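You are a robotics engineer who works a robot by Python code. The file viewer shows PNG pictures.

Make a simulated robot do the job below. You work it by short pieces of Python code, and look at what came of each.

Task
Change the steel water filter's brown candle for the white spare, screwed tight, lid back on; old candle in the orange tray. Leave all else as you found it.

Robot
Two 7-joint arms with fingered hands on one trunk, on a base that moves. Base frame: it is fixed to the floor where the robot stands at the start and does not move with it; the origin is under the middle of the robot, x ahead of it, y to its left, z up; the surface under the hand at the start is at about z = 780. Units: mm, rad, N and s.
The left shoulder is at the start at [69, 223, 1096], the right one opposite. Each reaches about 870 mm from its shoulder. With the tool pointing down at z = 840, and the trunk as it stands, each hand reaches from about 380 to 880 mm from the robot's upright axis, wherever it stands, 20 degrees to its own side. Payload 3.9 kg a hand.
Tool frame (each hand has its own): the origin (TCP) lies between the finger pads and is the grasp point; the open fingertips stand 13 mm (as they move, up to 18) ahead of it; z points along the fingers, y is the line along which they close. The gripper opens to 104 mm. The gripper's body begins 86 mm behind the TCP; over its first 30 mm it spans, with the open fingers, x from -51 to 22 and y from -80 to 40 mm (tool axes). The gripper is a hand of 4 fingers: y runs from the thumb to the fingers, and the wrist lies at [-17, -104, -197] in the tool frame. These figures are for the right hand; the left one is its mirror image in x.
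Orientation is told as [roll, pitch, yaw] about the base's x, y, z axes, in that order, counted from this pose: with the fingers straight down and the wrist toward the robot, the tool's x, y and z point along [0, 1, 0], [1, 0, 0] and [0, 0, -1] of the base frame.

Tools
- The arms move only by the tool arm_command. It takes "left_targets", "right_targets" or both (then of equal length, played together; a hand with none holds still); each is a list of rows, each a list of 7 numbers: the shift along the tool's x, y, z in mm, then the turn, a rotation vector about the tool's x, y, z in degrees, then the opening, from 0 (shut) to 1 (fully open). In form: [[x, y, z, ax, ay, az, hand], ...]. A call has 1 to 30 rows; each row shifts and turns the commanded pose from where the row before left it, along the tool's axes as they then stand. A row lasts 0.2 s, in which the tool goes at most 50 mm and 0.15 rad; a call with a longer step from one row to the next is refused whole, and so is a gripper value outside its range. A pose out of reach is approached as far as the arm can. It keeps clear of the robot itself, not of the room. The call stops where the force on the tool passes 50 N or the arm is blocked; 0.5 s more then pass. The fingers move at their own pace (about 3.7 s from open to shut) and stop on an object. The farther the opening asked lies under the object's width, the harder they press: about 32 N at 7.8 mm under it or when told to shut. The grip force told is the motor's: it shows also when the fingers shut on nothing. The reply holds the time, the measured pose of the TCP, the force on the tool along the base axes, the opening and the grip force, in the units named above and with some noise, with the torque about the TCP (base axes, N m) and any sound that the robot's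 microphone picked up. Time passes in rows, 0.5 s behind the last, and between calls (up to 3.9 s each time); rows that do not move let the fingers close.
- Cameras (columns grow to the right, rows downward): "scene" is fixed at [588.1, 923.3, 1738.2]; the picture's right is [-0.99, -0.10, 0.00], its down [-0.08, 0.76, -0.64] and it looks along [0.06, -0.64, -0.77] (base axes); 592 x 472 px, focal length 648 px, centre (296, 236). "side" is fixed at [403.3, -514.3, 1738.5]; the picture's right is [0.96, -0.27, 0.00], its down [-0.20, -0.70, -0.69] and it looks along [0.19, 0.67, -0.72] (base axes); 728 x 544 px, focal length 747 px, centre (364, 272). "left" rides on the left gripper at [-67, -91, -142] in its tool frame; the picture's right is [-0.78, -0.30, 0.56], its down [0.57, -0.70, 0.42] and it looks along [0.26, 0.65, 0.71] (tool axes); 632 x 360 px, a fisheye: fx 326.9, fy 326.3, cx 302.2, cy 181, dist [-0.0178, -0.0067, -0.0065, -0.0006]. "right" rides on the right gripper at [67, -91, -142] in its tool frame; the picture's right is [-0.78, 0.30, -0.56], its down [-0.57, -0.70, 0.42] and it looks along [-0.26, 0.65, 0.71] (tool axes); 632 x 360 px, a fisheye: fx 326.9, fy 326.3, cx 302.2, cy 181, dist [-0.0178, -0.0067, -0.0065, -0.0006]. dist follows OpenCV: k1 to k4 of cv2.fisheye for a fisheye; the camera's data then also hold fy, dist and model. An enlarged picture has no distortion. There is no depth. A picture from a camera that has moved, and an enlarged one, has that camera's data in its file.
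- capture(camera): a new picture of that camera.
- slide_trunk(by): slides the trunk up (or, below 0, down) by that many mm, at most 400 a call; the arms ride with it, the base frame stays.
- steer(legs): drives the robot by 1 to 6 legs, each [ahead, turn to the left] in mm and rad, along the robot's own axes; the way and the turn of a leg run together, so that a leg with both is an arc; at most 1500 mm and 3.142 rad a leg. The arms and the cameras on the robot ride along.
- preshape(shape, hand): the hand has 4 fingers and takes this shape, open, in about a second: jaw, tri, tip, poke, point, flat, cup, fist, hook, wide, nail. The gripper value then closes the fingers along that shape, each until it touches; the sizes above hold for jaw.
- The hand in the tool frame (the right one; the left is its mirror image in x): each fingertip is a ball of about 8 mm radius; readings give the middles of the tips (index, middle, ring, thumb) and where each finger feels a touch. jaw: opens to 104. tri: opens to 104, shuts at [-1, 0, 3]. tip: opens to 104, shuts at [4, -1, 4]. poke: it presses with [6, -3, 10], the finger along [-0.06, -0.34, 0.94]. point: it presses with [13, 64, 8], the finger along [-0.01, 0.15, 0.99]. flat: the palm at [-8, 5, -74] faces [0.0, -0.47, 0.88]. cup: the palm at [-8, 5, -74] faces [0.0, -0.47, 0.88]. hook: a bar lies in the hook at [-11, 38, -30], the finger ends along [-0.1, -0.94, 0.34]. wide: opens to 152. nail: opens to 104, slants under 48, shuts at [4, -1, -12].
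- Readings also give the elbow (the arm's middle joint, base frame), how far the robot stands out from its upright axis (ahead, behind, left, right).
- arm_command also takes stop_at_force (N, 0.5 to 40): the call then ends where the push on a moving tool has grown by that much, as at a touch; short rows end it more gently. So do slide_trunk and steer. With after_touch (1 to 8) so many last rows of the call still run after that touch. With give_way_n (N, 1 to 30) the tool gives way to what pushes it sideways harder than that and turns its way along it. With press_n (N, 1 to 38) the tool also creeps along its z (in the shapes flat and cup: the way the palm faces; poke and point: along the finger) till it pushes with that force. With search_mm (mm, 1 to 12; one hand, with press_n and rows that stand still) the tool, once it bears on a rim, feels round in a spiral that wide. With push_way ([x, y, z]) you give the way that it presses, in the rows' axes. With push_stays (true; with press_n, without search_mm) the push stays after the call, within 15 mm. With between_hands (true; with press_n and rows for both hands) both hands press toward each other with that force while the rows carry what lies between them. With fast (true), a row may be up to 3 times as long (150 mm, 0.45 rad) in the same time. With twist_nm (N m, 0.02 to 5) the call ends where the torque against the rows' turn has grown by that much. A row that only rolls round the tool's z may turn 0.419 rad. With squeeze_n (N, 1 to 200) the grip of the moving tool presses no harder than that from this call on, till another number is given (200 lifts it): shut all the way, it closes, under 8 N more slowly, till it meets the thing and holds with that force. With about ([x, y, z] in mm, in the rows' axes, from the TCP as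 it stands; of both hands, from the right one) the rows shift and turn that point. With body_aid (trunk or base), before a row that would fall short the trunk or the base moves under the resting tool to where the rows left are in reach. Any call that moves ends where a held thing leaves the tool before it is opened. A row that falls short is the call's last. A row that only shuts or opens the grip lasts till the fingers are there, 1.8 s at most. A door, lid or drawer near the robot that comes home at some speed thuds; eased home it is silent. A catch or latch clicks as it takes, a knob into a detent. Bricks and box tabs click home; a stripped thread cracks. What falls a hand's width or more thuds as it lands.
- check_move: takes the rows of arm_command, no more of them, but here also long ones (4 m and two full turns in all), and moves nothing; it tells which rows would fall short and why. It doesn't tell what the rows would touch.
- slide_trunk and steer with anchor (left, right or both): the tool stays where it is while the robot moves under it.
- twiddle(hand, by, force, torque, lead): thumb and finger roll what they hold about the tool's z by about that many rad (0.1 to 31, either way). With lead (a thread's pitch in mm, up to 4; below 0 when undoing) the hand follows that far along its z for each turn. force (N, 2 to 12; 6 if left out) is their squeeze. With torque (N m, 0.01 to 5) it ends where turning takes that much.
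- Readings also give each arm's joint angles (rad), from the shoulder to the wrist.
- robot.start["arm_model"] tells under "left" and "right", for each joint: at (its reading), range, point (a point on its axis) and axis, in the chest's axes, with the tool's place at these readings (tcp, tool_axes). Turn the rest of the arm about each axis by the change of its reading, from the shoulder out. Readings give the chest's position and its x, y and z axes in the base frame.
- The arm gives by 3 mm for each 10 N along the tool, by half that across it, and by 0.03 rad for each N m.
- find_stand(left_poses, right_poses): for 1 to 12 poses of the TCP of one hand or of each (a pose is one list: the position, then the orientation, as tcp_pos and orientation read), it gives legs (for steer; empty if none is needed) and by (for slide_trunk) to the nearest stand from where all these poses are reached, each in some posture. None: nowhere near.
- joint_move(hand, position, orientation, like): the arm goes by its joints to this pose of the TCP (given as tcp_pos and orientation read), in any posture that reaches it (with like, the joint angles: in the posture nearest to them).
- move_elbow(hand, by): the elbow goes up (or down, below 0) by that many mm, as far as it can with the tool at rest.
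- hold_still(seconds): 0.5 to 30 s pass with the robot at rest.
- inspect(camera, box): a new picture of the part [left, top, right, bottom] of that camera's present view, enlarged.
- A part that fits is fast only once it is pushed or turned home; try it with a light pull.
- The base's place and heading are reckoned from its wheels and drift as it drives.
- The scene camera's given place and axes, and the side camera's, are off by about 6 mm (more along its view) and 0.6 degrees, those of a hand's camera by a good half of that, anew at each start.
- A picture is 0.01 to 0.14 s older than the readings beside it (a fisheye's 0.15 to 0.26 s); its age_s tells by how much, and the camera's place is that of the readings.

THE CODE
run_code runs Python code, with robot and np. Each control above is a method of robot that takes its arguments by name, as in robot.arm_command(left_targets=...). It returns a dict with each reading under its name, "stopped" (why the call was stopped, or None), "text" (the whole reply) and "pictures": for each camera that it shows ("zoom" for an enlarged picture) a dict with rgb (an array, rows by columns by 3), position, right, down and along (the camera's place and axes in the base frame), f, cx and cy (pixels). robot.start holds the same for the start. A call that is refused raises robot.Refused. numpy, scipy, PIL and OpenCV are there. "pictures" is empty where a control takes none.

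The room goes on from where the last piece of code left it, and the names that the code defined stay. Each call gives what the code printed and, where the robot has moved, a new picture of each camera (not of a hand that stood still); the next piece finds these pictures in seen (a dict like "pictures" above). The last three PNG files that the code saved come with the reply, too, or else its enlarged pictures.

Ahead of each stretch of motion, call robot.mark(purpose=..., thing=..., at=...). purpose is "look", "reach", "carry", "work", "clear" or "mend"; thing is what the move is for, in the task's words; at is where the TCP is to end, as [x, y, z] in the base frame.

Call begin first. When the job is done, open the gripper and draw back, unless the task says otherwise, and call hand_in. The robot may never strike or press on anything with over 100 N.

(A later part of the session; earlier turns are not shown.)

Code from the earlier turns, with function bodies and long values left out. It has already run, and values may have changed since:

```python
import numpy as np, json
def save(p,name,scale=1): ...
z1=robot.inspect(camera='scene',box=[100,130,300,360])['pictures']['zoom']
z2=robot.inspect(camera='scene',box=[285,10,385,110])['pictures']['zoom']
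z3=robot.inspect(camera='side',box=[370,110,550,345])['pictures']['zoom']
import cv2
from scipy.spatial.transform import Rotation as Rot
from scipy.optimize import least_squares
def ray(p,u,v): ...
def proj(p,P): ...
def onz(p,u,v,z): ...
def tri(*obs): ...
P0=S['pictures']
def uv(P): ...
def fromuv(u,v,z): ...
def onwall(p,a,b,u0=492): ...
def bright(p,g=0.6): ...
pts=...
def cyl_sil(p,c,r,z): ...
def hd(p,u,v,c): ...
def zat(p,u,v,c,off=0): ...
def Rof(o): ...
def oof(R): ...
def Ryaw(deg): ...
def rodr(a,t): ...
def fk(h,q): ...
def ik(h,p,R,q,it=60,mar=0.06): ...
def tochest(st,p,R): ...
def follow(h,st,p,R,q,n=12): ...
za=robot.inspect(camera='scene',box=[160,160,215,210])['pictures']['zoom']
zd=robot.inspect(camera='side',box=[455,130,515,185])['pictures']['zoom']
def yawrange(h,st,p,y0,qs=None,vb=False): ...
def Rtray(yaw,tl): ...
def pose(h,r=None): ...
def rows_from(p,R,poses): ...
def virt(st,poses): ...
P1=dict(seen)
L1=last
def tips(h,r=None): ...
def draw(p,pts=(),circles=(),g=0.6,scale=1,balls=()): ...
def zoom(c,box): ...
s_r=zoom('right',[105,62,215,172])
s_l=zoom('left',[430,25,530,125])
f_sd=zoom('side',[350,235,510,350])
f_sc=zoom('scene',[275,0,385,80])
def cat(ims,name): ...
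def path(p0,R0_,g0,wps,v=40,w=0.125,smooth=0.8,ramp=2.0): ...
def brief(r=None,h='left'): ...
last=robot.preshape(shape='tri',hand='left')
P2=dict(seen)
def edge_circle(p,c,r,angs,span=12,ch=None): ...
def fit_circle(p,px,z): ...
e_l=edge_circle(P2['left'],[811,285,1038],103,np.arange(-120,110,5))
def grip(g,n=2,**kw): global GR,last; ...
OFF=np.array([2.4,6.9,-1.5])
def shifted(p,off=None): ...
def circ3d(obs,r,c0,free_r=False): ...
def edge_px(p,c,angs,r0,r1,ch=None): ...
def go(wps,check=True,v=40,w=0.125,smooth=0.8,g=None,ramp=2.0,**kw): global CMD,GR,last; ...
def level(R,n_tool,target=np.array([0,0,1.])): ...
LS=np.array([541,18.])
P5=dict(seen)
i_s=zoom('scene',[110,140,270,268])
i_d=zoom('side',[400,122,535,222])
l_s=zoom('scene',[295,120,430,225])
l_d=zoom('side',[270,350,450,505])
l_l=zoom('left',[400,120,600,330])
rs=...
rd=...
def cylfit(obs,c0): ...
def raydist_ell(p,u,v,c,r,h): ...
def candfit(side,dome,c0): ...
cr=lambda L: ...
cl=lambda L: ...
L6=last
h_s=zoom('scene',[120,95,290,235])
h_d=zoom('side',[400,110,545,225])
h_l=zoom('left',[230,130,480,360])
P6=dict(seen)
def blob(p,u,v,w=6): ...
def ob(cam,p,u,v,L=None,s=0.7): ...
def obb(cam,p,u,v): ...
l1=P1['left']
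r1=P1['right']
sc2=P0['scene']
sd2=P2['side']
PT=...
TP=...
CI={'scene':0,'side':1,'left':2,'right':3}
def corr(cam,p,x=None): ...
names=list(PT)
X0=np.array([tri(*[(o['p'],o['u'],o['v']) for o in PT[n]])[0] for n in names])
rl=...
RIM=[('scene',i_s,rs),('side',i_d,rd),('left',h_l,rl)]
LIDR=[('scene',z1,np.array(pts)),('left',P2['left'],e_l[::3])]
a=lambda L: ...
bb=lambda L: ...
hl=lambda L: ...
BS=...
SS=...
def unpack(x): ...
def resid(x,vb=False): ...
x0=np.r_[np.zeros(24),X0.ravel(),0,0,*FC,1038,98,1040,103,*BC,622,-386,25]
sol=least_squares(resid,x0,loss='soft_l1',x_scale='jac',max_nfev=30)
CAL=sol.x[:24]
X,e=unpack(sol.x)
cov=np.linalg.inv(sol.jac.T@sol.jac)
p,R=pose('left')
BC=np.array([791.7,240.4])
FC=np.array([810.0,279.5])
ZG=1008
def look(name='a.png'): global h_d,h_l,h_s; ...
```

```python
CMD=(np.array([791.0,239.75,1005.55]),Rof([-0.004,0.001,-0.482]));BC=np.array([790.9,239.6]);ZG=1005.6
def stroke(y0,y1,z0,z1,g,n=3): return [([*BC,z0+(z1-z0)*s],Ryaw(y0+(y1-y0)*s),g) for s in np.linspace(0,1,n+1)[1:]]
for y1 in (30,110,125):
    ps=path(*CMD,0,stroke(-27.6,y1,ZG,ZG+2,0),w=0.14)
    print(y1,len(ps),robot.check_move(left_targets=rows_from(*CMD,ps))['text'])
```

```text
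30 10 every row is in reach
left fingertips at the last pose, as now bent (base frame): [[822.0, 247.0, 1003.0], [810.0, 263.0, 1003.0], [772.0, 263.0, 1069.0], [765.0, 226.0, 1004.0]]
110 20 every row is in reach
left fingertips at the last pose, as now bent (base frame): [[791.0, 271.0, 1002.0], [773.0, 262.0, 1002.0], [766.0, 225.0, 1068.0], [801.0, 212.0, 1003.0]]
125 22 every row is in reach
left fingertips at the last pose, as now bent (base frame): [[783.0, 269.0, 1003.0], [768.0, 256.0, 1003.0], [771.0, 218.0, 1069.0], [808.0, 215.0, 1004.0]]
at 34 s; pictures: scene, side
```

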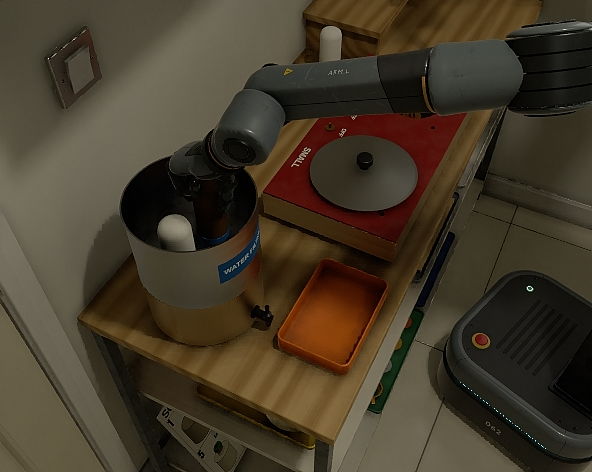

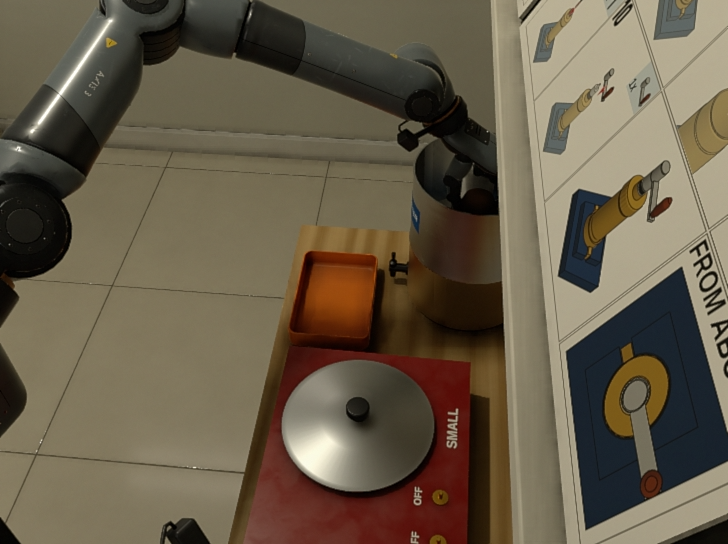

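```python
def tex(): return zoom('scene',[180,170,245,255])
t0=tex();f0=zoom('scene',[110,140,300,360])
robot.mark(purpose='work',thing='brown candle',at=[*BC,ZG])
go(stroke(-27.6,-2,ZG,ZG+0.3,0,1),w=0.08,twist_nm=1.5)
brief()
t1=tex();f1=zoom('scene',[110,140,300,360])
cat([draw(t0,g=.4),draw(t1,g=.4)],'a.png');cat([draw(f0),draw(f1)],'b.png')
```

```text
t: 36.3
left_tcp_pos: [791.2, 239.9, 1005.9]
left_orientation: [0.004, 0.0, -0.042]
left_ft_force: [-0.8, 1.8, -0.2]
left_torque: [-0.05, 0.03, -0.06]
left_width: 35.5
left_finger_force: 29.7
left_shape: tri
left_fingertips: [[-9.1, 27.4, 3.8], [11.1, 26.4, 4.4], [30.5, -4.0, -64.9], [0.9, -31.2, 3.7]]
left_touch: [[-7.7, 22.8, 4.2], [8.2, 22.0, 3.7], -, [0.6, -24.7, 2.3]]
left_joint angles: [0.476, 2.094, -1.075, 1.71, 1.531, -0.473, 0.81]
left_elbow: [370.8, 321.5, 1340.8]
left joints allow a turn about the tool's z of: [0.0, -2.269]
chest position: [-0.1, 0.4, 1214.6]
at 36 s; pictures: scene, left, side, a.png, b.png
```

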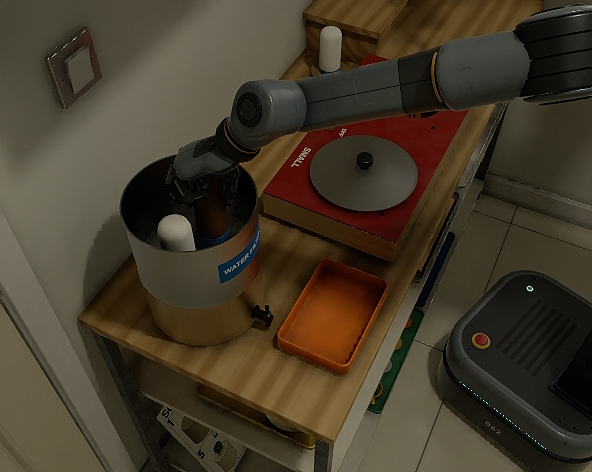

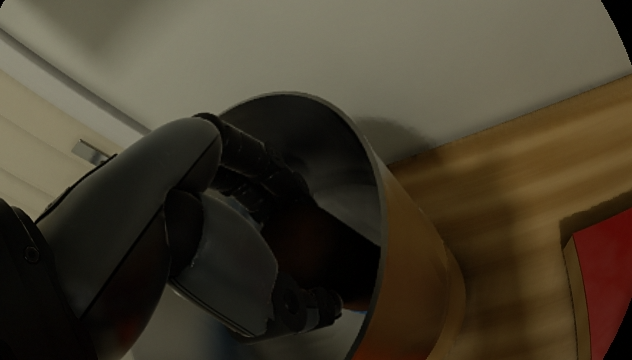

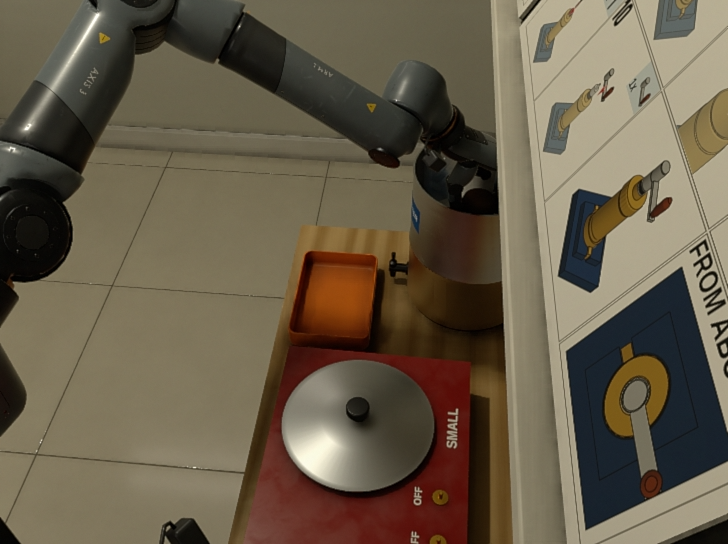

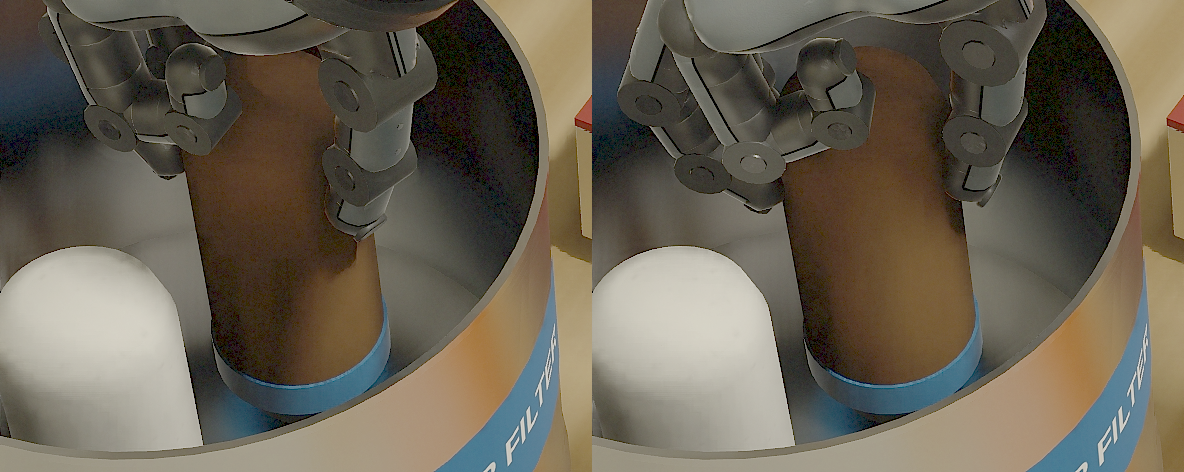

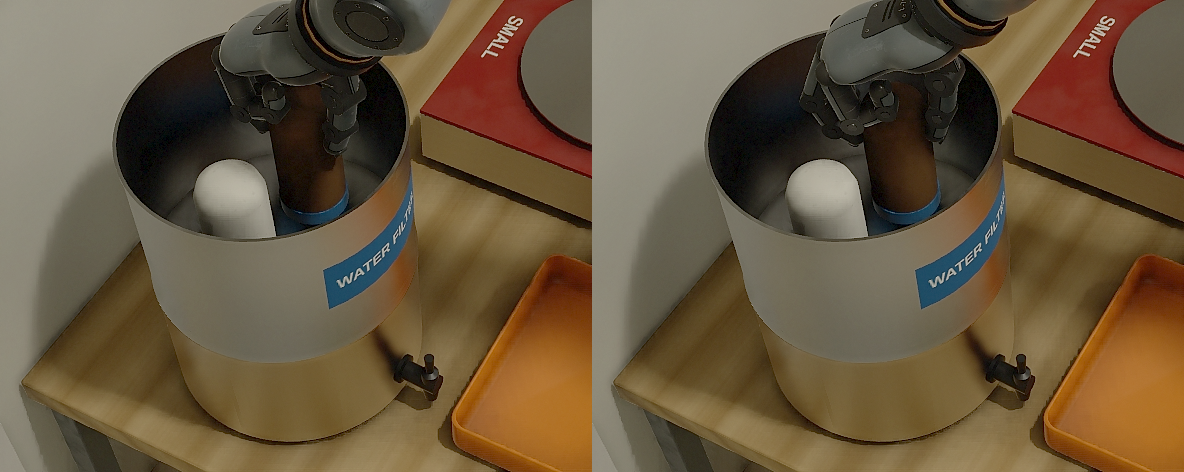

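```python
go(stroke(-2,112,ZG+0.3,ZG+2.2,0,2),w=0.12,twist_nm=0.8)
brief();look()
t2=tex()
```

```text
t: 40.5
left_tcp_pos: [790.4, 238.5, 1006.5]
left_orientation: [-0.005, -0.002, 1.951]
left_ft_force: [-5.5, -1.7, -0.4]
left_torque: [-0.03, 0.04, 0.01]
left_width: 34.9
left_finger_force: 29.9
left_shape: tri
left_fingertips: [[-9.1, 27.4, 3.8], [11.1, 26.4, 4.4], [30.5, -4.0, -64.9], [2.0, -29.5, 3.0]]
left_touch: [[-8.1, 23.0, 3.4], [8.6, 22.1, 3.6], -, [0.4, -24.5, 2.9]]
left_joint angles: [0.866, 1.398, -0.93, 1.037, 1.192, -1.962, 2.407]
left_elbow: [474.2, 230.1, 1214.1]
left joints allow a turn about the tool's z of: [2.094, -0.349]
chest position: [-1.4, 1.0, 1213.7]
at 41 s; pictures: scene, left, side, a.png
```

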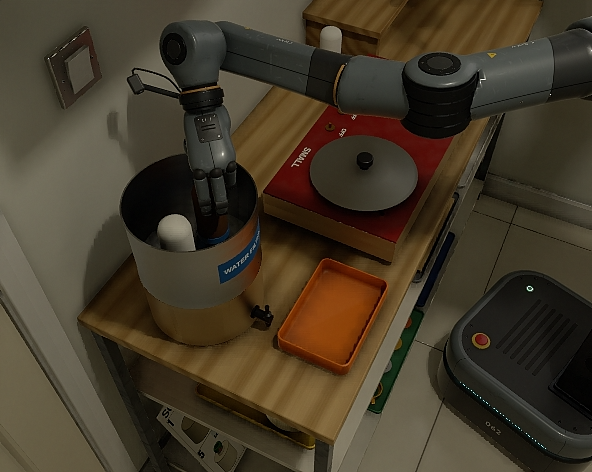

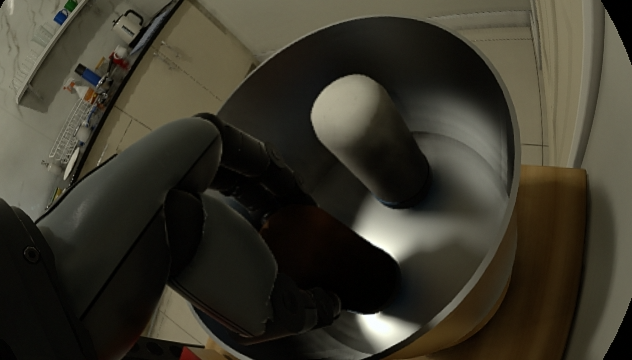

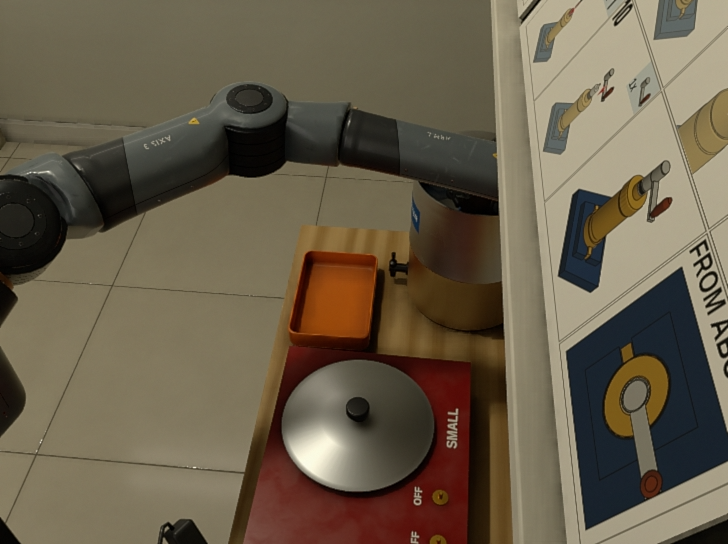

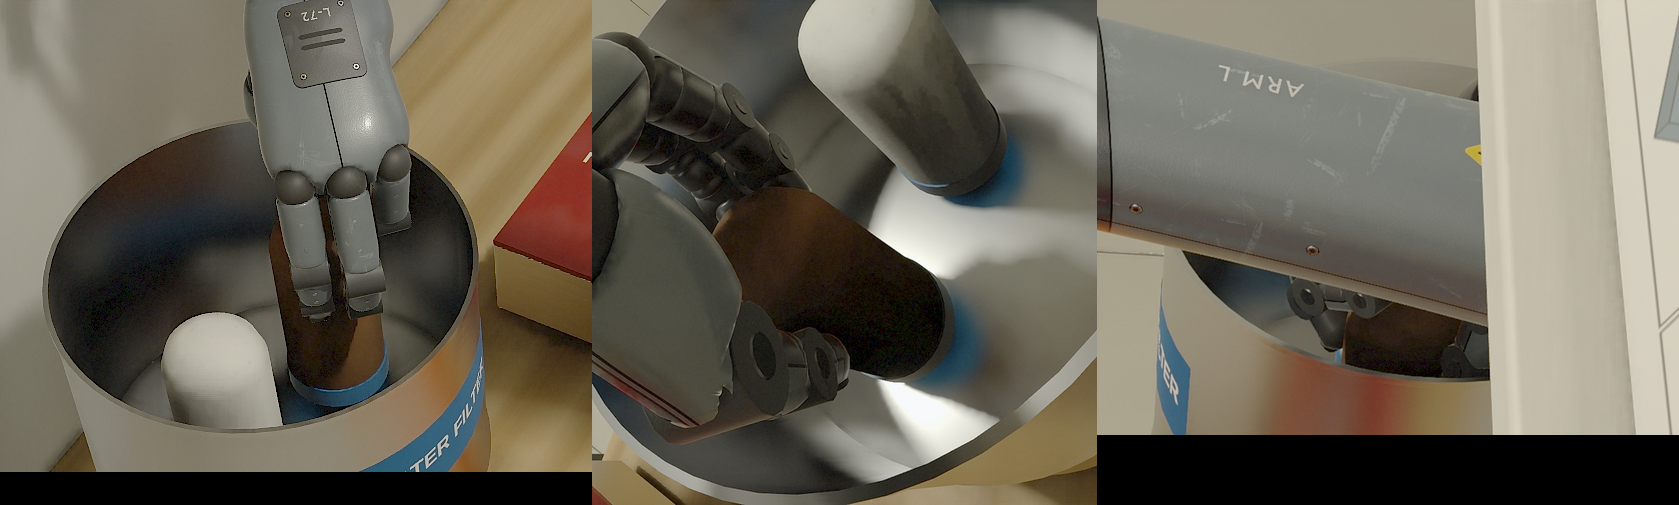

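```python
AX=np.array([790.7,238.9]);TO=np.array([-1.1,0,0])
def at(y,z,g,dy=0): R=Ryaw(y);return (np.array([*AX,z])-R@(TO-np.array([0,dy,0])),R,g)
def stroke(y0,y1,z0,z1,g,n=3): return [at(y0+(y1-y0)*s,z0+(z1-z0)*s,g) for s in np.linspace(0,1,n+1)[1:]]
def short(r=None):
    r=r or last;print(r['t'],r['left_tcp_pos'],np.degrees(r['left_orientation']).round(1),'F',r['left_ft_force'],r.get('left_mean force'),'T',r['left_torque'],'w',r['left_width'],r['left_finger_force'],r['stopped'],[l for l in r['text'].split('\n') if 'sound' in l or 'heard' in l])
def swing(y0,y1,z0,z1,g=0.54):
    grip(g,1);short()
    go([at(y0+(y1-y0)*.25,z0+8,g,1),at(y0+(y1-y0)*.7,z1+8,g,1),at(y1,z1,g)],w=0.14,stop_at_force=10);short()
robot.mark(purpose='work',thing='brown candle',at=[*AX,ZG+2])
swing(112,-30,ZG+2,ZG+1.5)
if not last['stopped']:
    grip(0,3);short();print(last['left_fingertips'],last['left_touch'])
    go(stroke(-30,112,ZG+1.5,ZG+5,0),w=0.12,twist_nm=0.8);brief()
t3=tex();cat([draw(t0,g=.4),draw(t2,g=.4),draw(t3,g=.4)],'a.png')
```

```text
43.0 [790.7, 238.8, 1006.4] [ -0.4   0.  111.8] F [-0.1, 0.3, -0.3] [-1.39, 0.05, 0.71] T [0.01, 0.02, -0.03] w 57.8 0.1 None []
47.4 [793.3, 239.1, 1006.6] [  0.2  -0.4 -30.2] F [1.3, 0.1, 0.2] None T [0.01, -0.01, -0.01] w 57.8 0.0 None []
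49.2 [792.2, 239.8, 1004.3] [  0.   -0.2 -30.1] F [-1.7, -0.6, -0.3] [-0.16, -0.35, 0.06] T [-0.01, 0.07, -0.01] w 35.5 30.0 None []
[[-8.7, 27.4, 4.3], [11.4, 26.4, 3.8], [29.7, -7.1, -61.9], [-0.3, -29.8, 3.8]] [[-7.3, 23.9, 3.6], [10.5, 21.9, 4.1], None, [0.2, -25.1, 3.0]]
t: 54.2
left_tcp_pos: [790.2, 239.0, 1007.2]
left_orientation: [0.005, -0.003, 1.952]
left_ft_force: [-5.3, -2.8, -6.3]
left_torque: [-0.04, -0.03, 0.06]
left_width: 34.2
left_finger_force: 29.9
left_shape: tri
left_fingertips: [[-9.0, 26.8, 4.4], [11.4, 26.4, 3.8], [29.7, -4.0, -64.3], [1.0, -31.7, 3.0]]
left_touch: [[-6.8, 22.4, 4.7], [10.0, 21.4, 4.4], -, [0.3, -25.4, 2.8]]
left_joint angles: [0.859, 1.389, -0.902, 1.026, 1.175, -1.979, 2.398]
left_elbow: [472.3, 229.3, 1207.3]
left joints allow a turn about the tool's z of: [2.094, -0.349]
chest position: [0.7, -0.7, 1214.0]
at 54 s; pictures: scene, side, a.png
```

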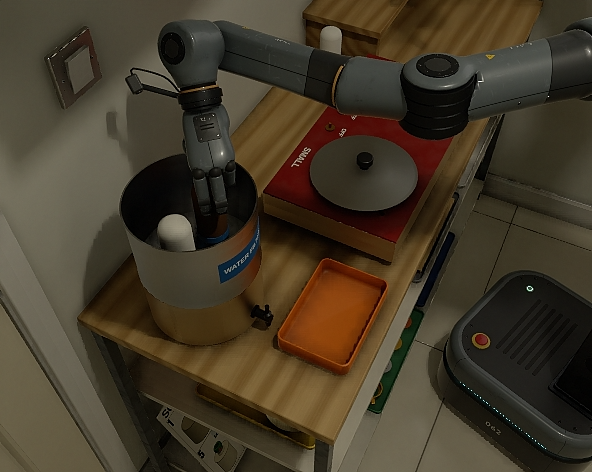

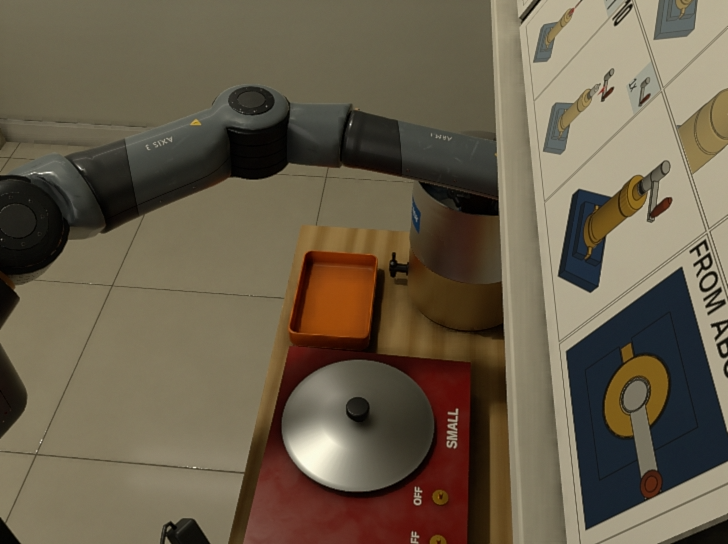

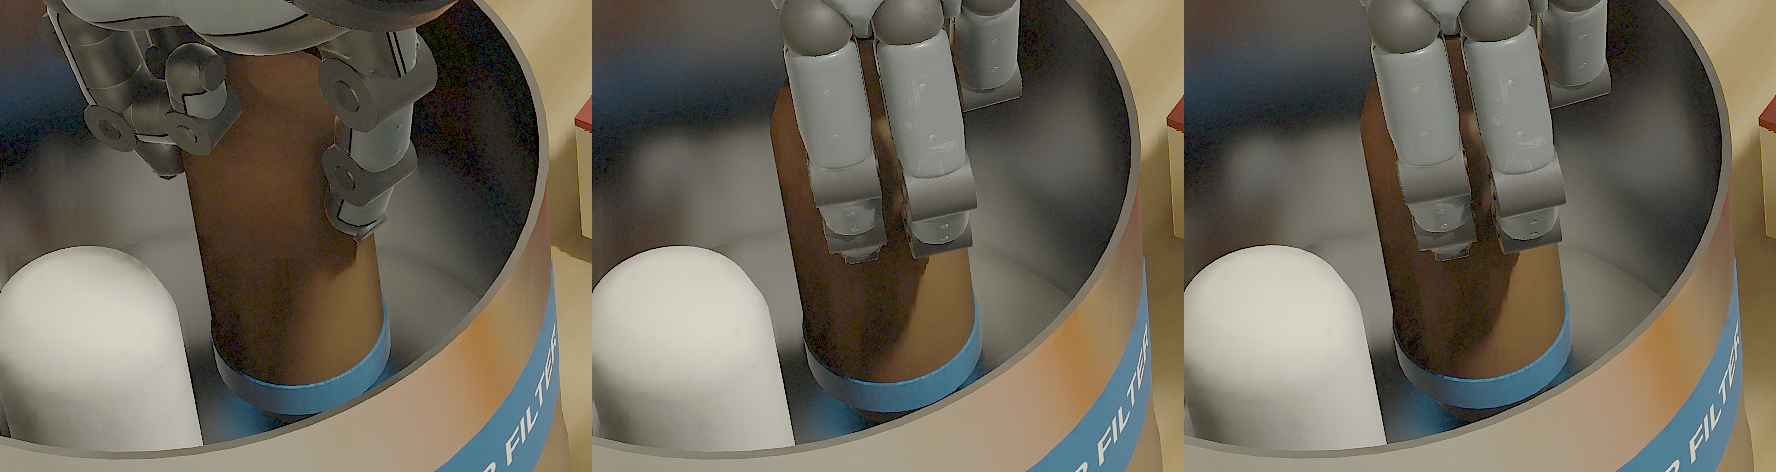

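```python
def shift(pa,pb,box):
    a=cv2.cvtColor(np.asarray(pa['rgb']),cv2.COLOR_RGB2GRAY).astype(np.float32);b=cv2.cvtColor(np.asarray(pb['rgb']),cv2.COLOR_RGB2GRAY).astype(np.float32)
    f=lambda i:cv2.GaussianBlur(i,(0,0),1)-cv2.GaussianBlur(i,(0,0),4);a=f(a);b=f(b)
    x0,y0,x1,y1=box;m=14;r=cv2.matchTemplate(b[y0-m:y1+m,x0-m:x1+m],a[y0:y1,x0:x1],cv2.TM_CCOEFF_NORMED);j,i=np.unravel_index(r[1:-1,1:-1].argmax(),(2*m-1,2*m-1));i+=1;j+=1
    sx=(r[j,i-1]-r[j,i+1])/(2*(r[j,i-1]-2*r[j,i]+r[j,i+1]));sy=(r[j-1,i]-r[j+1,i])/(2*(r[j-1,i]-2*r[j,i]+r[j+1,i]))
    return np.array([i-m+sx,j-m+sy,r[j,i]]).round(2)
def fcheck():
    f2=zoom('scene',[110,140,300,360])
    for n,b in dict(label=(320,230,400,310),tap=(390,350,445,400),rim=(112,170,200,240),corner=(16,360,70,420),stove=(425,20,510,130)).items(): print(n,shift(f0,f2,b),end='; ')
    print()
fcheck()
print('collar',shift(t0,t2,(225,350,385,405)),shift(t0,t3,(225,350,385,405)),'white',shift(t0,t2,(20,235,200,380)),shift(t0,t3,(20,235,200,380)), t0['f']/1060)
```

```text
label [ 0.1  -0.79  0.99]; tap [ 0.   -0.93  0.99]; rim [-0.18 -0.11  0.96]; corner [0.   0.01 1.  ]; stove [ 0.01 -0.02  0.98]; 
collar [ 0.16 -2.07  0.53] [-3.48 -6.77  0.56] white [-0.08 -0.08  0.91] [-0.5  -0.67  0.88] 3.3967924528301885
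at 54 s; pictures: 095_zoom.png
```

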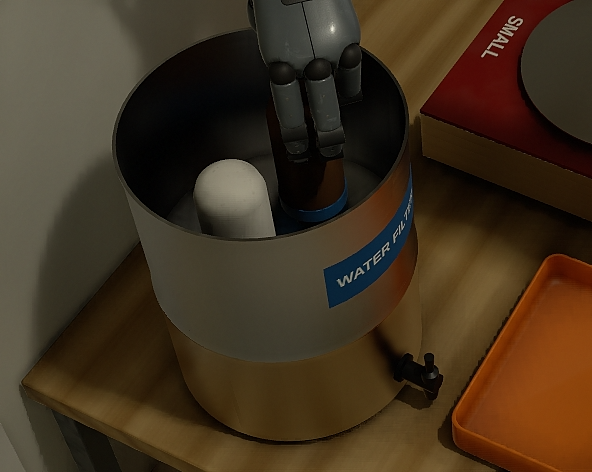

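```python
def at(y,z,g,dy=0):
    R=Ryaw(y);s=np.clip((y+30)/142,0,1)
    return (np.array([*AX,z])-R@(TO-np.array([0,dy,0]))+s*np.array([-1.3,-0.6,0]),R,g)
swing(112,-30,ZG+4,ZG+3.5)
if not last['stopped']:
    grip(0,3);short();print(last['left_fingertips'],last['left_touch'])
    go(stroke(-30,110,ZG+3.5,ZG+7,0),w=0.10,twist_nm=0.8);brief()
t4=tex();cat([draw(t3,g=.4),draw(t4,g=.4)],'a.png');fcheck()
print('collar',shift(t3,t4,(225,350,385,405)))
```

```text
56.5 [790.9, 239.2, 1007.0] [  0.2  -0.3 112.1] F [0.2, 0.2, 0.0] [-0.63, -0.03, 0.19] T [0.02, 0.01, -0.03] w 56.6 0.0 None []
61.0 [791.5, 241.9, 1008.2] [ -0.2  -0.3 -30.2] F [0.1, 1.3, -0.3] None T [0.03, 0.01, 0.01] w 56.6 0.0 None []
62.9 [791.1, 242.2, 1008.5] [  0.   -0.1 -30. ] F [-0.6, -0.6, -0.3] [-0.4, -0.09, 0.0] T [0.03, 0.0, 0.02] w 36.1 29.9 None []
[[-8.8, 29.6, 4.7], [11.8, 26.7, 4.6], [30.2, -5.7, -63.0], [-0.4, -29.4, 3.2]] [[-8.1, 25.6, 3.4], [8.6, 22.5, 4.2], None, [0.1, -23.6, 2.9]]
t: 68.8
left_tcp_pos: [788.7, 236.2, 1009.8]
left_orientation: [-0.001, -0.001, 1.916]
left_ft_force: [-0.1, -4.8, -0.7]
left_torque: [-0.11, -0.05, -0.03]
left_width: 35.2
left_finger_force: 30.3
left_shape: tri
left_fingertips: [[-8.8, 29.6, 4.7], [10.9, 25.5, 4.0], [30.0, -4.1, -65.2], [-0.3, -29.5, 2.9]]
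left_touch: [[-8.5, 24.2, 4.6], [8.8, 22.4, 4.0], -, [-0.2, -25.1, 3.1]]
left_joint angles: [0.819, 1.407, -0.855, 1.075, 1.157, -1.979, 2.386]
left_elbow: [468.6, 238.6, 1209.4]
left joints allow a turn about the tool's z of: [1.92, -0.349]
chest position: [2.6, -0.9, 1215.0]
label [ 0.12 -0.81  0.99]; tap [-0.01 -0.93  1.  ]; rim [-0.14 -0.13  0.96]; corner [-0.    0.01  1.  ]; stove [ 0.01 -0.02  0.98]; 
collar [ 1.77 -2.17  0.76]
at 69 s; pictures: scene, side, a.png
```

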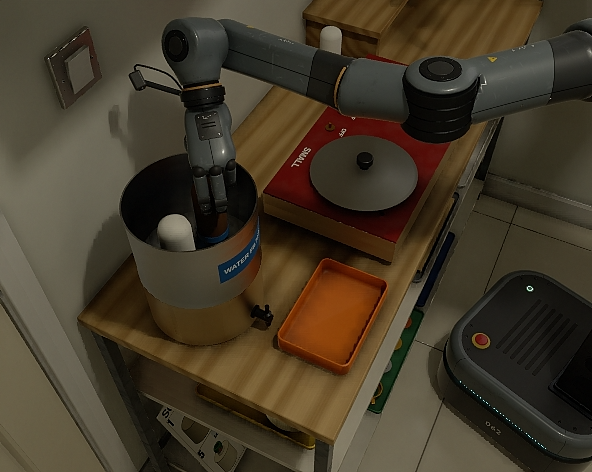

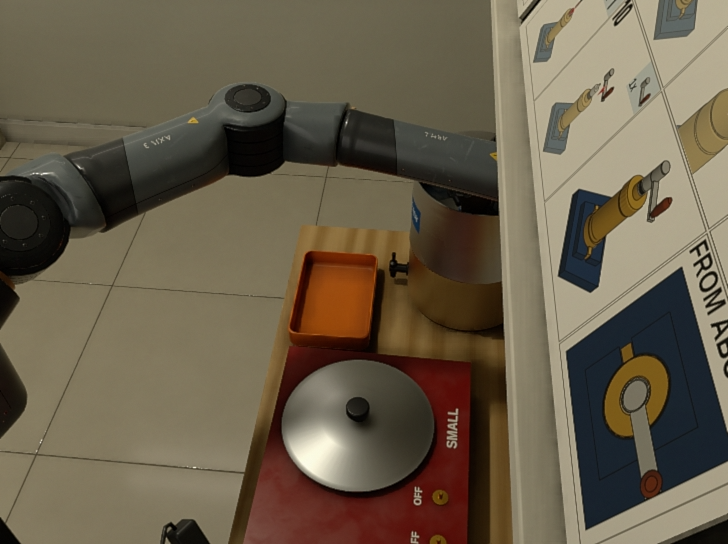

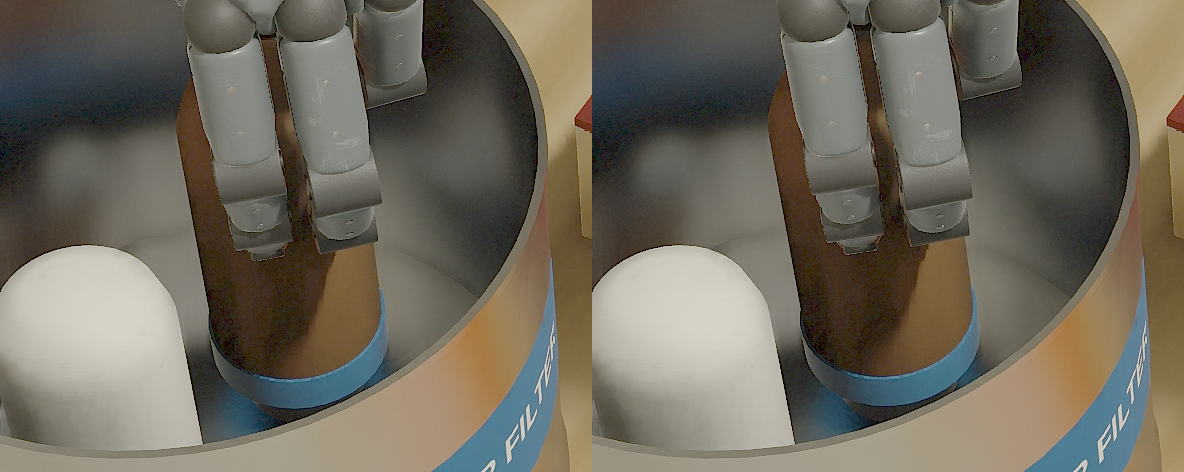

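```python
go([(CMD[0]+[0,-0.5,5],CMD[1],0)],v=2,stop_at_force=6,ramp=1);brief()
t5=tex();print('collar',shift(t4,t5,(225,350,385,405)));print(last['robot x, y, heading'])
draw(t5,g=.4).save('a.png')
```

```text
STOPPED stopped in row 4 (left hand): the force on the tool changed by as much as was asked; the commanded pose now lies on the row's line, as far along as the tool got
t: 70.3
left_tcp_pos: [788.7, 236.0, 1009.9]
left_orientation: [0.001, 0.001, 1.916]
left_ft_force: [-2.4, -2.7, -1.4]
left_torque: [-0.05, -0.04, -0.02]
left_width: 35.2
left_finger_force: 30.0
left_shape: tri
left_fingertips: [[-8.8, 29.6, 4.7], [10.9, 25.5, 4.0], [30.0, -4.1, -65.2], [-0.9, -30.1, 3.3]]
left_touch: [[-7.8, 25.1, 4.3], [9.1, 22.1, 4.0], -, [0.2, -24.8, 3.6]]
left_joint angles: [0.819, 1.403, -0.852, 1.073, 1.155, -1.979, 2.386]
left_elbow: [468.6, 238.6, 1209.4]
left joints allow a turn about the tool's z of: [1.92, -0.349]
chest position: [2.5, -0.8, 1215.0]
stopped in row 4 (left hand): the force on the tool changed by as much as was asked; the commanded pose now lies on the row's line, as far along as the tool got
collar [-0.01 -0.01  0.99]
[1.6, -2.0, -0.702]
at 70 s; pictures: scene, side, a.png
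```

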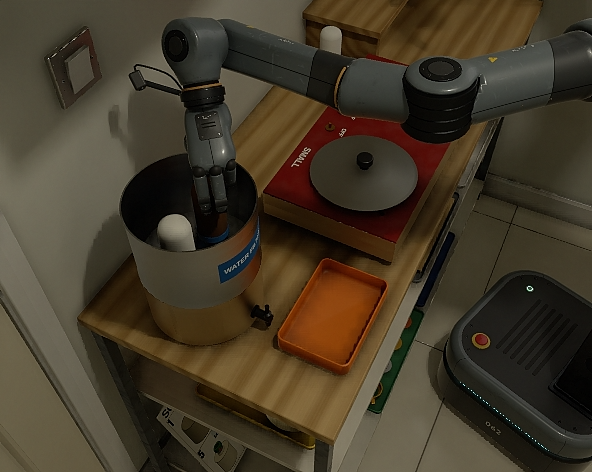

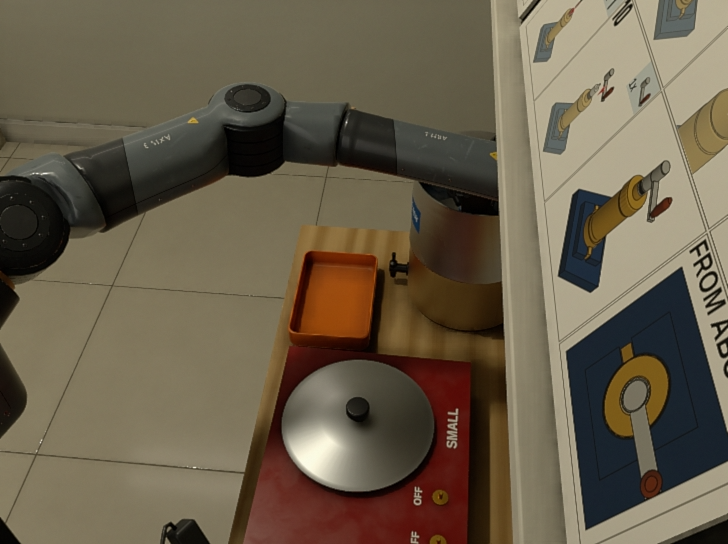

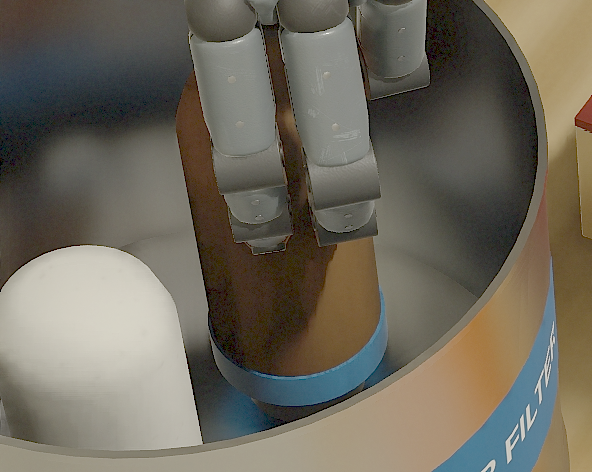

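```python
AX=np.array([790.9,238.8])
def at(y,z,g,dy=0):
    R=Ryaw(y);return (np.array([*AX,z])-R@(TO-np.array([0,dy,0])),R,g)
def yaw_now(): return float(np.degrees(oof(CMD[1])[2]))
def twist(y1,dz,g=0,n=4,side=(0,0),late=0,**kw):
    p,R=CMD;a=np.radians(y1-yaw_now());c=np.array([*AX,p[2]])
    w=[(c+rodr([0,0,1],a*s)@(p-c)+[side[0]*s,side[1]*s,dz*s+(late if s==1 else 0)],rodr([0,0,1],a*s)@R,g) for s in np.linspace(0,1,n+1)[1:]]
    return go(w,**kw)
swing(110,-30,ZG+4.5,ZG+4.5)
if not last['stopped']:
    pa=pose('left')[0]
    grip(0,3);short();print(last['left_fingertips'],last['left_touch'])
    CMD=pose('left')
    twist(110,2.5,side=(-1,-0.8),late=2.2,w=0.10,twist_nm=0.8);brief()
t6=tex();cat([draw(t5,g=.4),draw(t6,g=.4)],'a.png');fcheck()
print('collar',shift(t5,t6,(225,350,385,405)))
```

```text
71.7 [789.7, 239.7, 1011.2] [  0.1  -0.2 109.8] F [-0.7, 0.1, 0.6] [-0.61, -0.85, -1.09] T [0.01, 0.0, -0.01] w 58.1 0.1 None []
76.1 [792.9, 242.5, 1010.1] [  0.2  -0.3 -30.1] F [-0.4, 0.9, 0.3] None T [-0.02, -0.02, -0.03] w 58.1 0.0 None []
78.0 [793.2, 242.6, 1010.0] [  0.3  -0.2 -30. ] F [1.0, -0.1, 0.2] [0.52, -0.46, 0.06] T [0.0, 0.02, -0.06] w 36.9 21.3 None []
[[-9.6, 31.0, 4.3], [10.7, 25.3, 3.9], [30.4, -6.9, -62.8], [0.1, -28.9, 4.2]] [[-7.0, 24.5, 4.7], [8.1, 22.5, 4.3], None, [-1.4, -23.9, 2.3]]
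t: 83.7
left_tcp_pos: [788.9, 236.5, 1011.6]
left_orientation: [0.012, -0.001, 1.915]
left_ft_force: [4.2, -1.5, -5.0]
left_torque: [-0.02, -0.05, -0.07]
left_width: 35.9
left_finger_force: 29.8
left_shape: tri
left_fingertips: [[-8.6, 28.4, 4.4], [10.6, 25.3, 3.0], [30.2, -4.0, -65.3], [0.1, -28.9, 4.2]]
left_touch: [[-8.1, 24.1, 3.8], [8.0, 20.5, 3.1], -, [-1.0, -23.8, 3.2]]
left_joint angles: [0.798, 1.407, -0.812, 1.091, 1.147, -2.004, 2.384]
left_elbow: [470.5, 237.9, 1209.9]
left joints allow a turn about the tool's z of: [2.094, -0.349]
chest position: [3.5, 0.9, 1214.3]
label [ 0.15 -0.76  0.98]; tap [-0.   -0.91  0.99]; rim [-0.12 -0.14  0.96]; corner [-0.    0.01  1.  ]; stove [ 0.01 -0.02  0.98]; 
collar [ 1.98 -2.12  0.75]
at 84 s; pictures: scene, side, a.png
```

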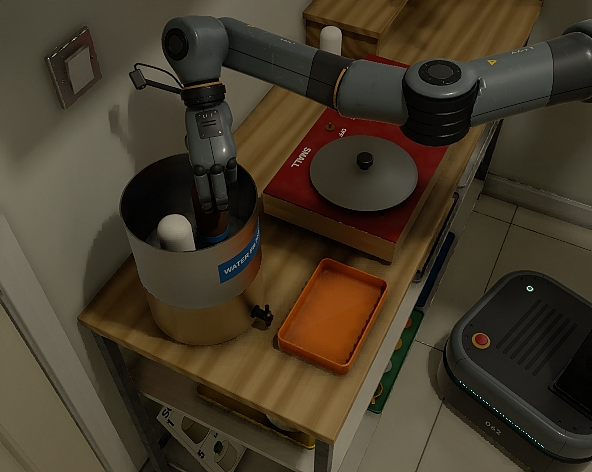

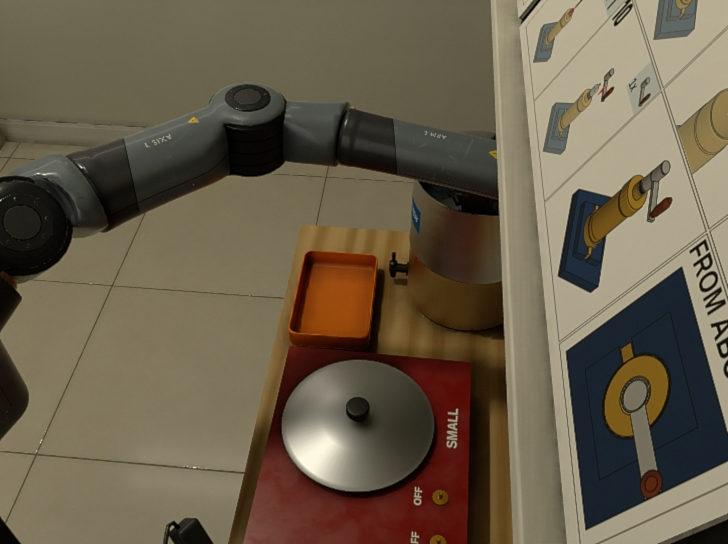

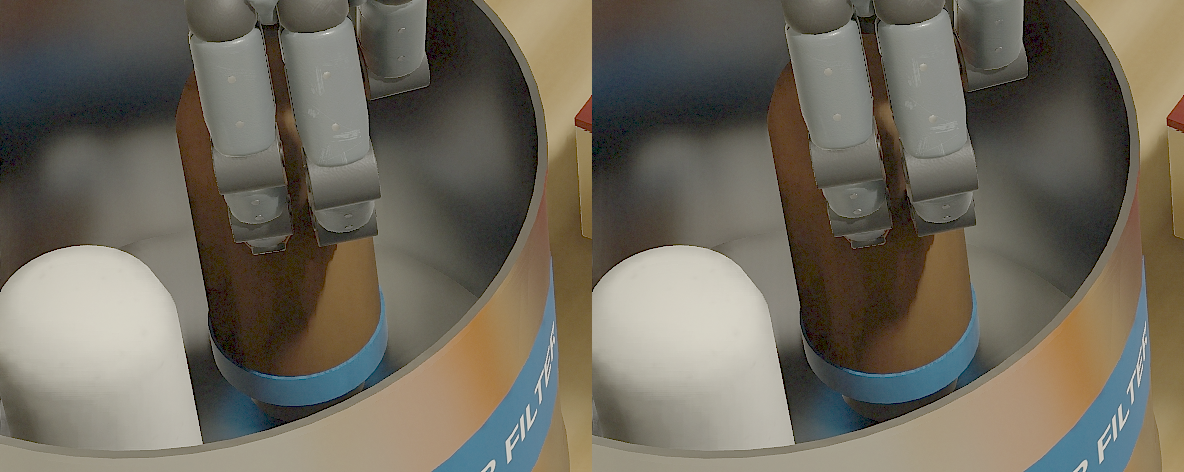

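```python
swing(110,-30,ZG+7.5,ZG+5.0)
if not last['stopped']:
    grip(0,3);short();print(last['left_fingertips'],last['left_touch'])
    CMD=pose('left')
    twist(110,2.5,side=(-0.3,-0.8),late=2.2,w=0.10,twist_nm=0.8);brief()
t7=tex();cat([draw(t6,g=.4),draw(t7,g=.4)],'a.png');fcheck()
print('collar',shift(t6,t7,(225,350,385,405)))
```

```text
85.5 [784.6, 236.9, 1013.4] [  0.7  -0.2 109.8] F [0.8, -1.1, -0.4] [1.36, 0.02, -1.03] T [0.01, 0.0, 0.02] w 56.4 0.1 None []
89.9 [791.5, 239.1, 1012.2] [ -0.2  -0.1 -30.1] F [0.4, 0.3, 0.2] None T [-0.01, 0.03, 0.03] w 56.5 0.0 None []
91.7 [791.5, 238.9, 1011.9] [ -0.2  -0.1 -30.1] F [0.6, -1.3, -1.0] [0.22, -0.67, 0.01] T [-0.07, -0.03, -0.04] w 37.9 30.4 None []
[[-8.8, 29.3, 3.7], [11.3, 29.4, 4.2], [29.9, -6.1, -61.8], [-0.2, -27.8, 3.2]] [[-8.0, 25.4, 4.3], [10.4, 23.5, 4.6], None, [-0.3, -23.4, 3.1]]
t: 97.4
left_tcp_pos: [791.1, 237.5, 1011.6]
left_orientation: [-0.002, -0.005, 1.922]
left_ft_force: [4.6, -2.1, -3.7]
left_torque: [-0.06, -0.04, -0.03]
left_width: 35.9
left_finger_force: 30.2
left_shape: tri
left_fingertips: [[-9.7, 28.7, 4.2], [11.5, 27.6, 4.1], [29.7, -3.9, -63.5], [1.0, -29.2, 3.2]]
left_touch: [[-8.1, 23.8, 4.2], [9.8, 22.6, 3.3], -, [-0.1, -23.8, 3.0]]
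left_joint angles: [0.782, 1.379, -0.763, 1.065, 1.093, -2.012, 2.368]
left_elbow: [473.5, 235.3, 1202.4]
left joints allow a turn about the tool's z of: [1.92, -0.349]
chest position: [1.9, 0.7, 1215.5]
label [ 0.18 -0.7   0.98]; tap [-0.01 -0.86  0.99]; rim [-0.13 -0.15  0.96]; corner [ 0. -0.  1.]; stove [ 0.01 -0.02  0.98]; 
collar [ 1.86 -2.12  0.73]
at 97 s; pictures: scene, left, side, a.png
```

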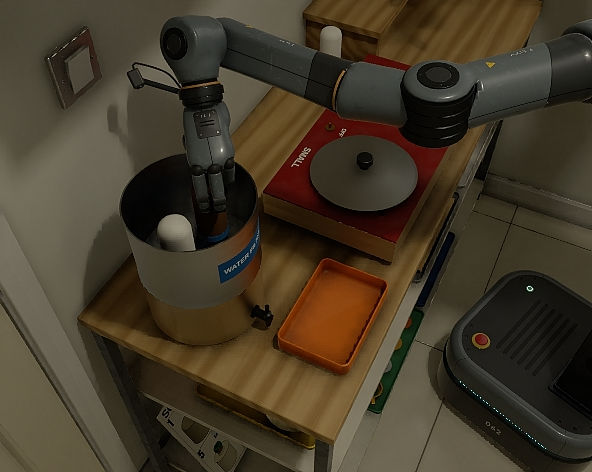

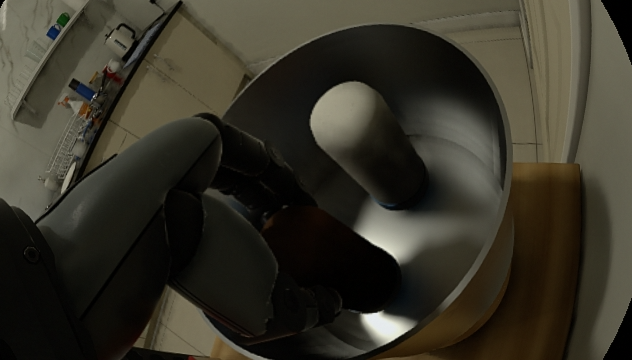

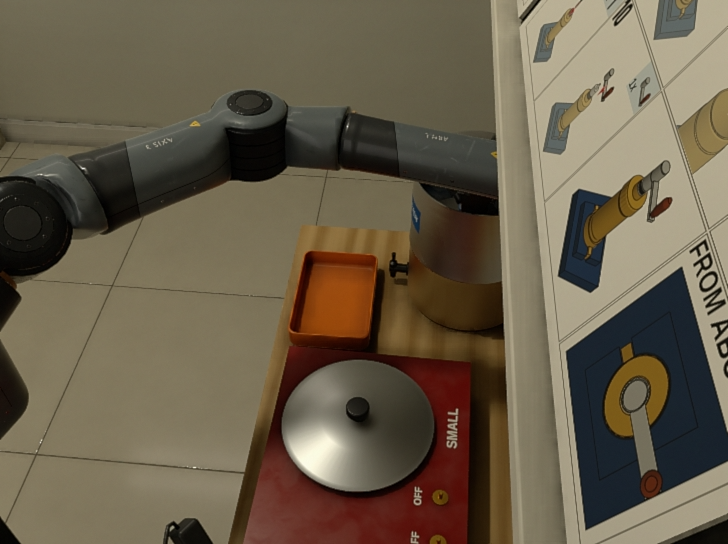

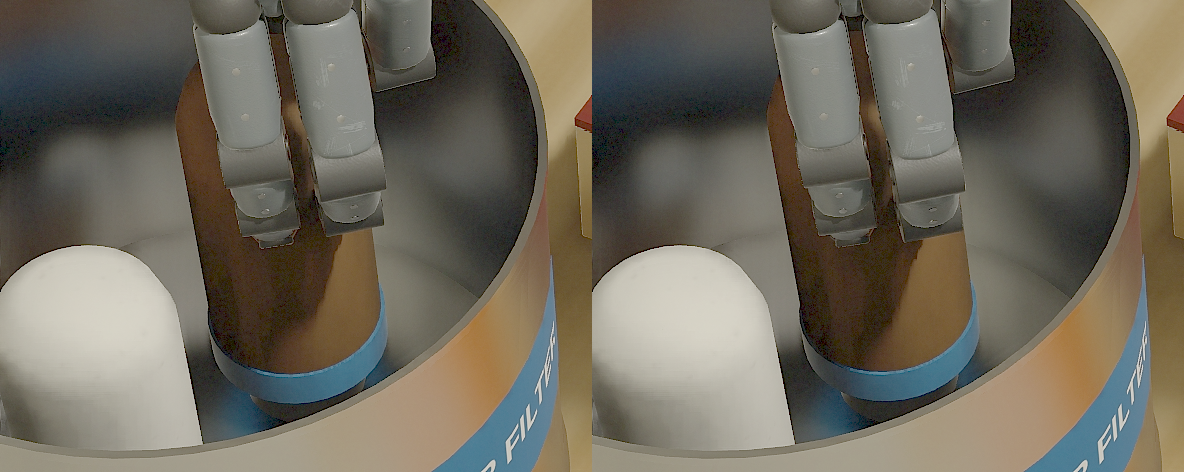

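```python
swing(110,-30,ZG+8,ZG+4.5)
if not last['stopped']:
    grip(0,3);short();print(last['left_fingertips'],last['left_touch'])
    CMD=pose('left');LG=last
    twist(35,2.5,n=3,late=2.0,w=0.10,twist_nm=0.8);brief()
t8=tex();cat([draw(t7,g=.4),draw(t8,g=.4)],'a.png');fcheck()
print('collar',shift(t7,t8,(225,340,385,400)))
```

```text
99.3 [788.4, 237.9, 1015.0] [ -0.2  -0.3 110. ] F [-0.2, -0.7, 0.5] [1.53, -0.27, -1.08] T [0.04, -0.03, -0.04] w 56.1 0.1 None []
103.6 [790.2, 239.0, 1010.8] [ -0.1  -0.1 -29.6] F [-0.1, 0.3, -0.5] None T [0.0, -0.01, 0.02] w 55.9 0.1 None []
105.3 [790.4, 238.5, 1010.4] [  0.1   0.1 -30.1] F [-0.2, 0.1, 0.8] [0.35, -0.44, 0.05] T [-0.04, 0.01, 0.06] w 38.2 30.1 None []
[[-9.2, 28.4, 3.3], [11.6, 28.3, 3.1], [29.2, -6.4, -62.0], [1.2, -28.9, 3.0]] [[-8.5, 24.1, 4.5], [8.9, 24.4, 3.5], None, [0.0, -23.5, 3.1]]
t: 108.5
left_tcp_pos: [790.4, 239.2, 1012.6]
left_orientation: [0.002, 0.009, 0.615]
left_ft_force: [0.9, -3.8, -6.7]
left_torque: [0.01, -0.07, 0.0]
left_width: 36.0
left_finger_force: 29.9
left_shape: tri
left_fingertips: [[-9.2, 28.4, 3.3], [11.4, 28.3, 4.2], [29.7, -4.3, -63.2], [-0.6, -29.0, 3.3]]
left_touch: [[-8.4, 24.1, 3.8], [8.9, 22.9, 3.9], -, [0.1, -23.8, 2.6]]
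left_joint angles: [0.258, 2.016, -0.754, 1.726, 1.243, -0.967, 1.62]
left_elbow: [387.7, 316.9, 1326.5]
left joints allow a turn about the tool's z of: [0.698, -1.571]
chest position: [2.3, -0.8, 1213.9]
label [ 0.17 -0.67  0.98]; tap [-0.01 -0.84  0.99]; rim [-0.14 -0.16  0.98]; corner [-0.01  0.02  1.  ]; stove [ 0.   -0.01  0.98]; 
collar [ 0.45 -0.93  0.8 ]
at 109 s; pictures: scene, left, side, a.png
```

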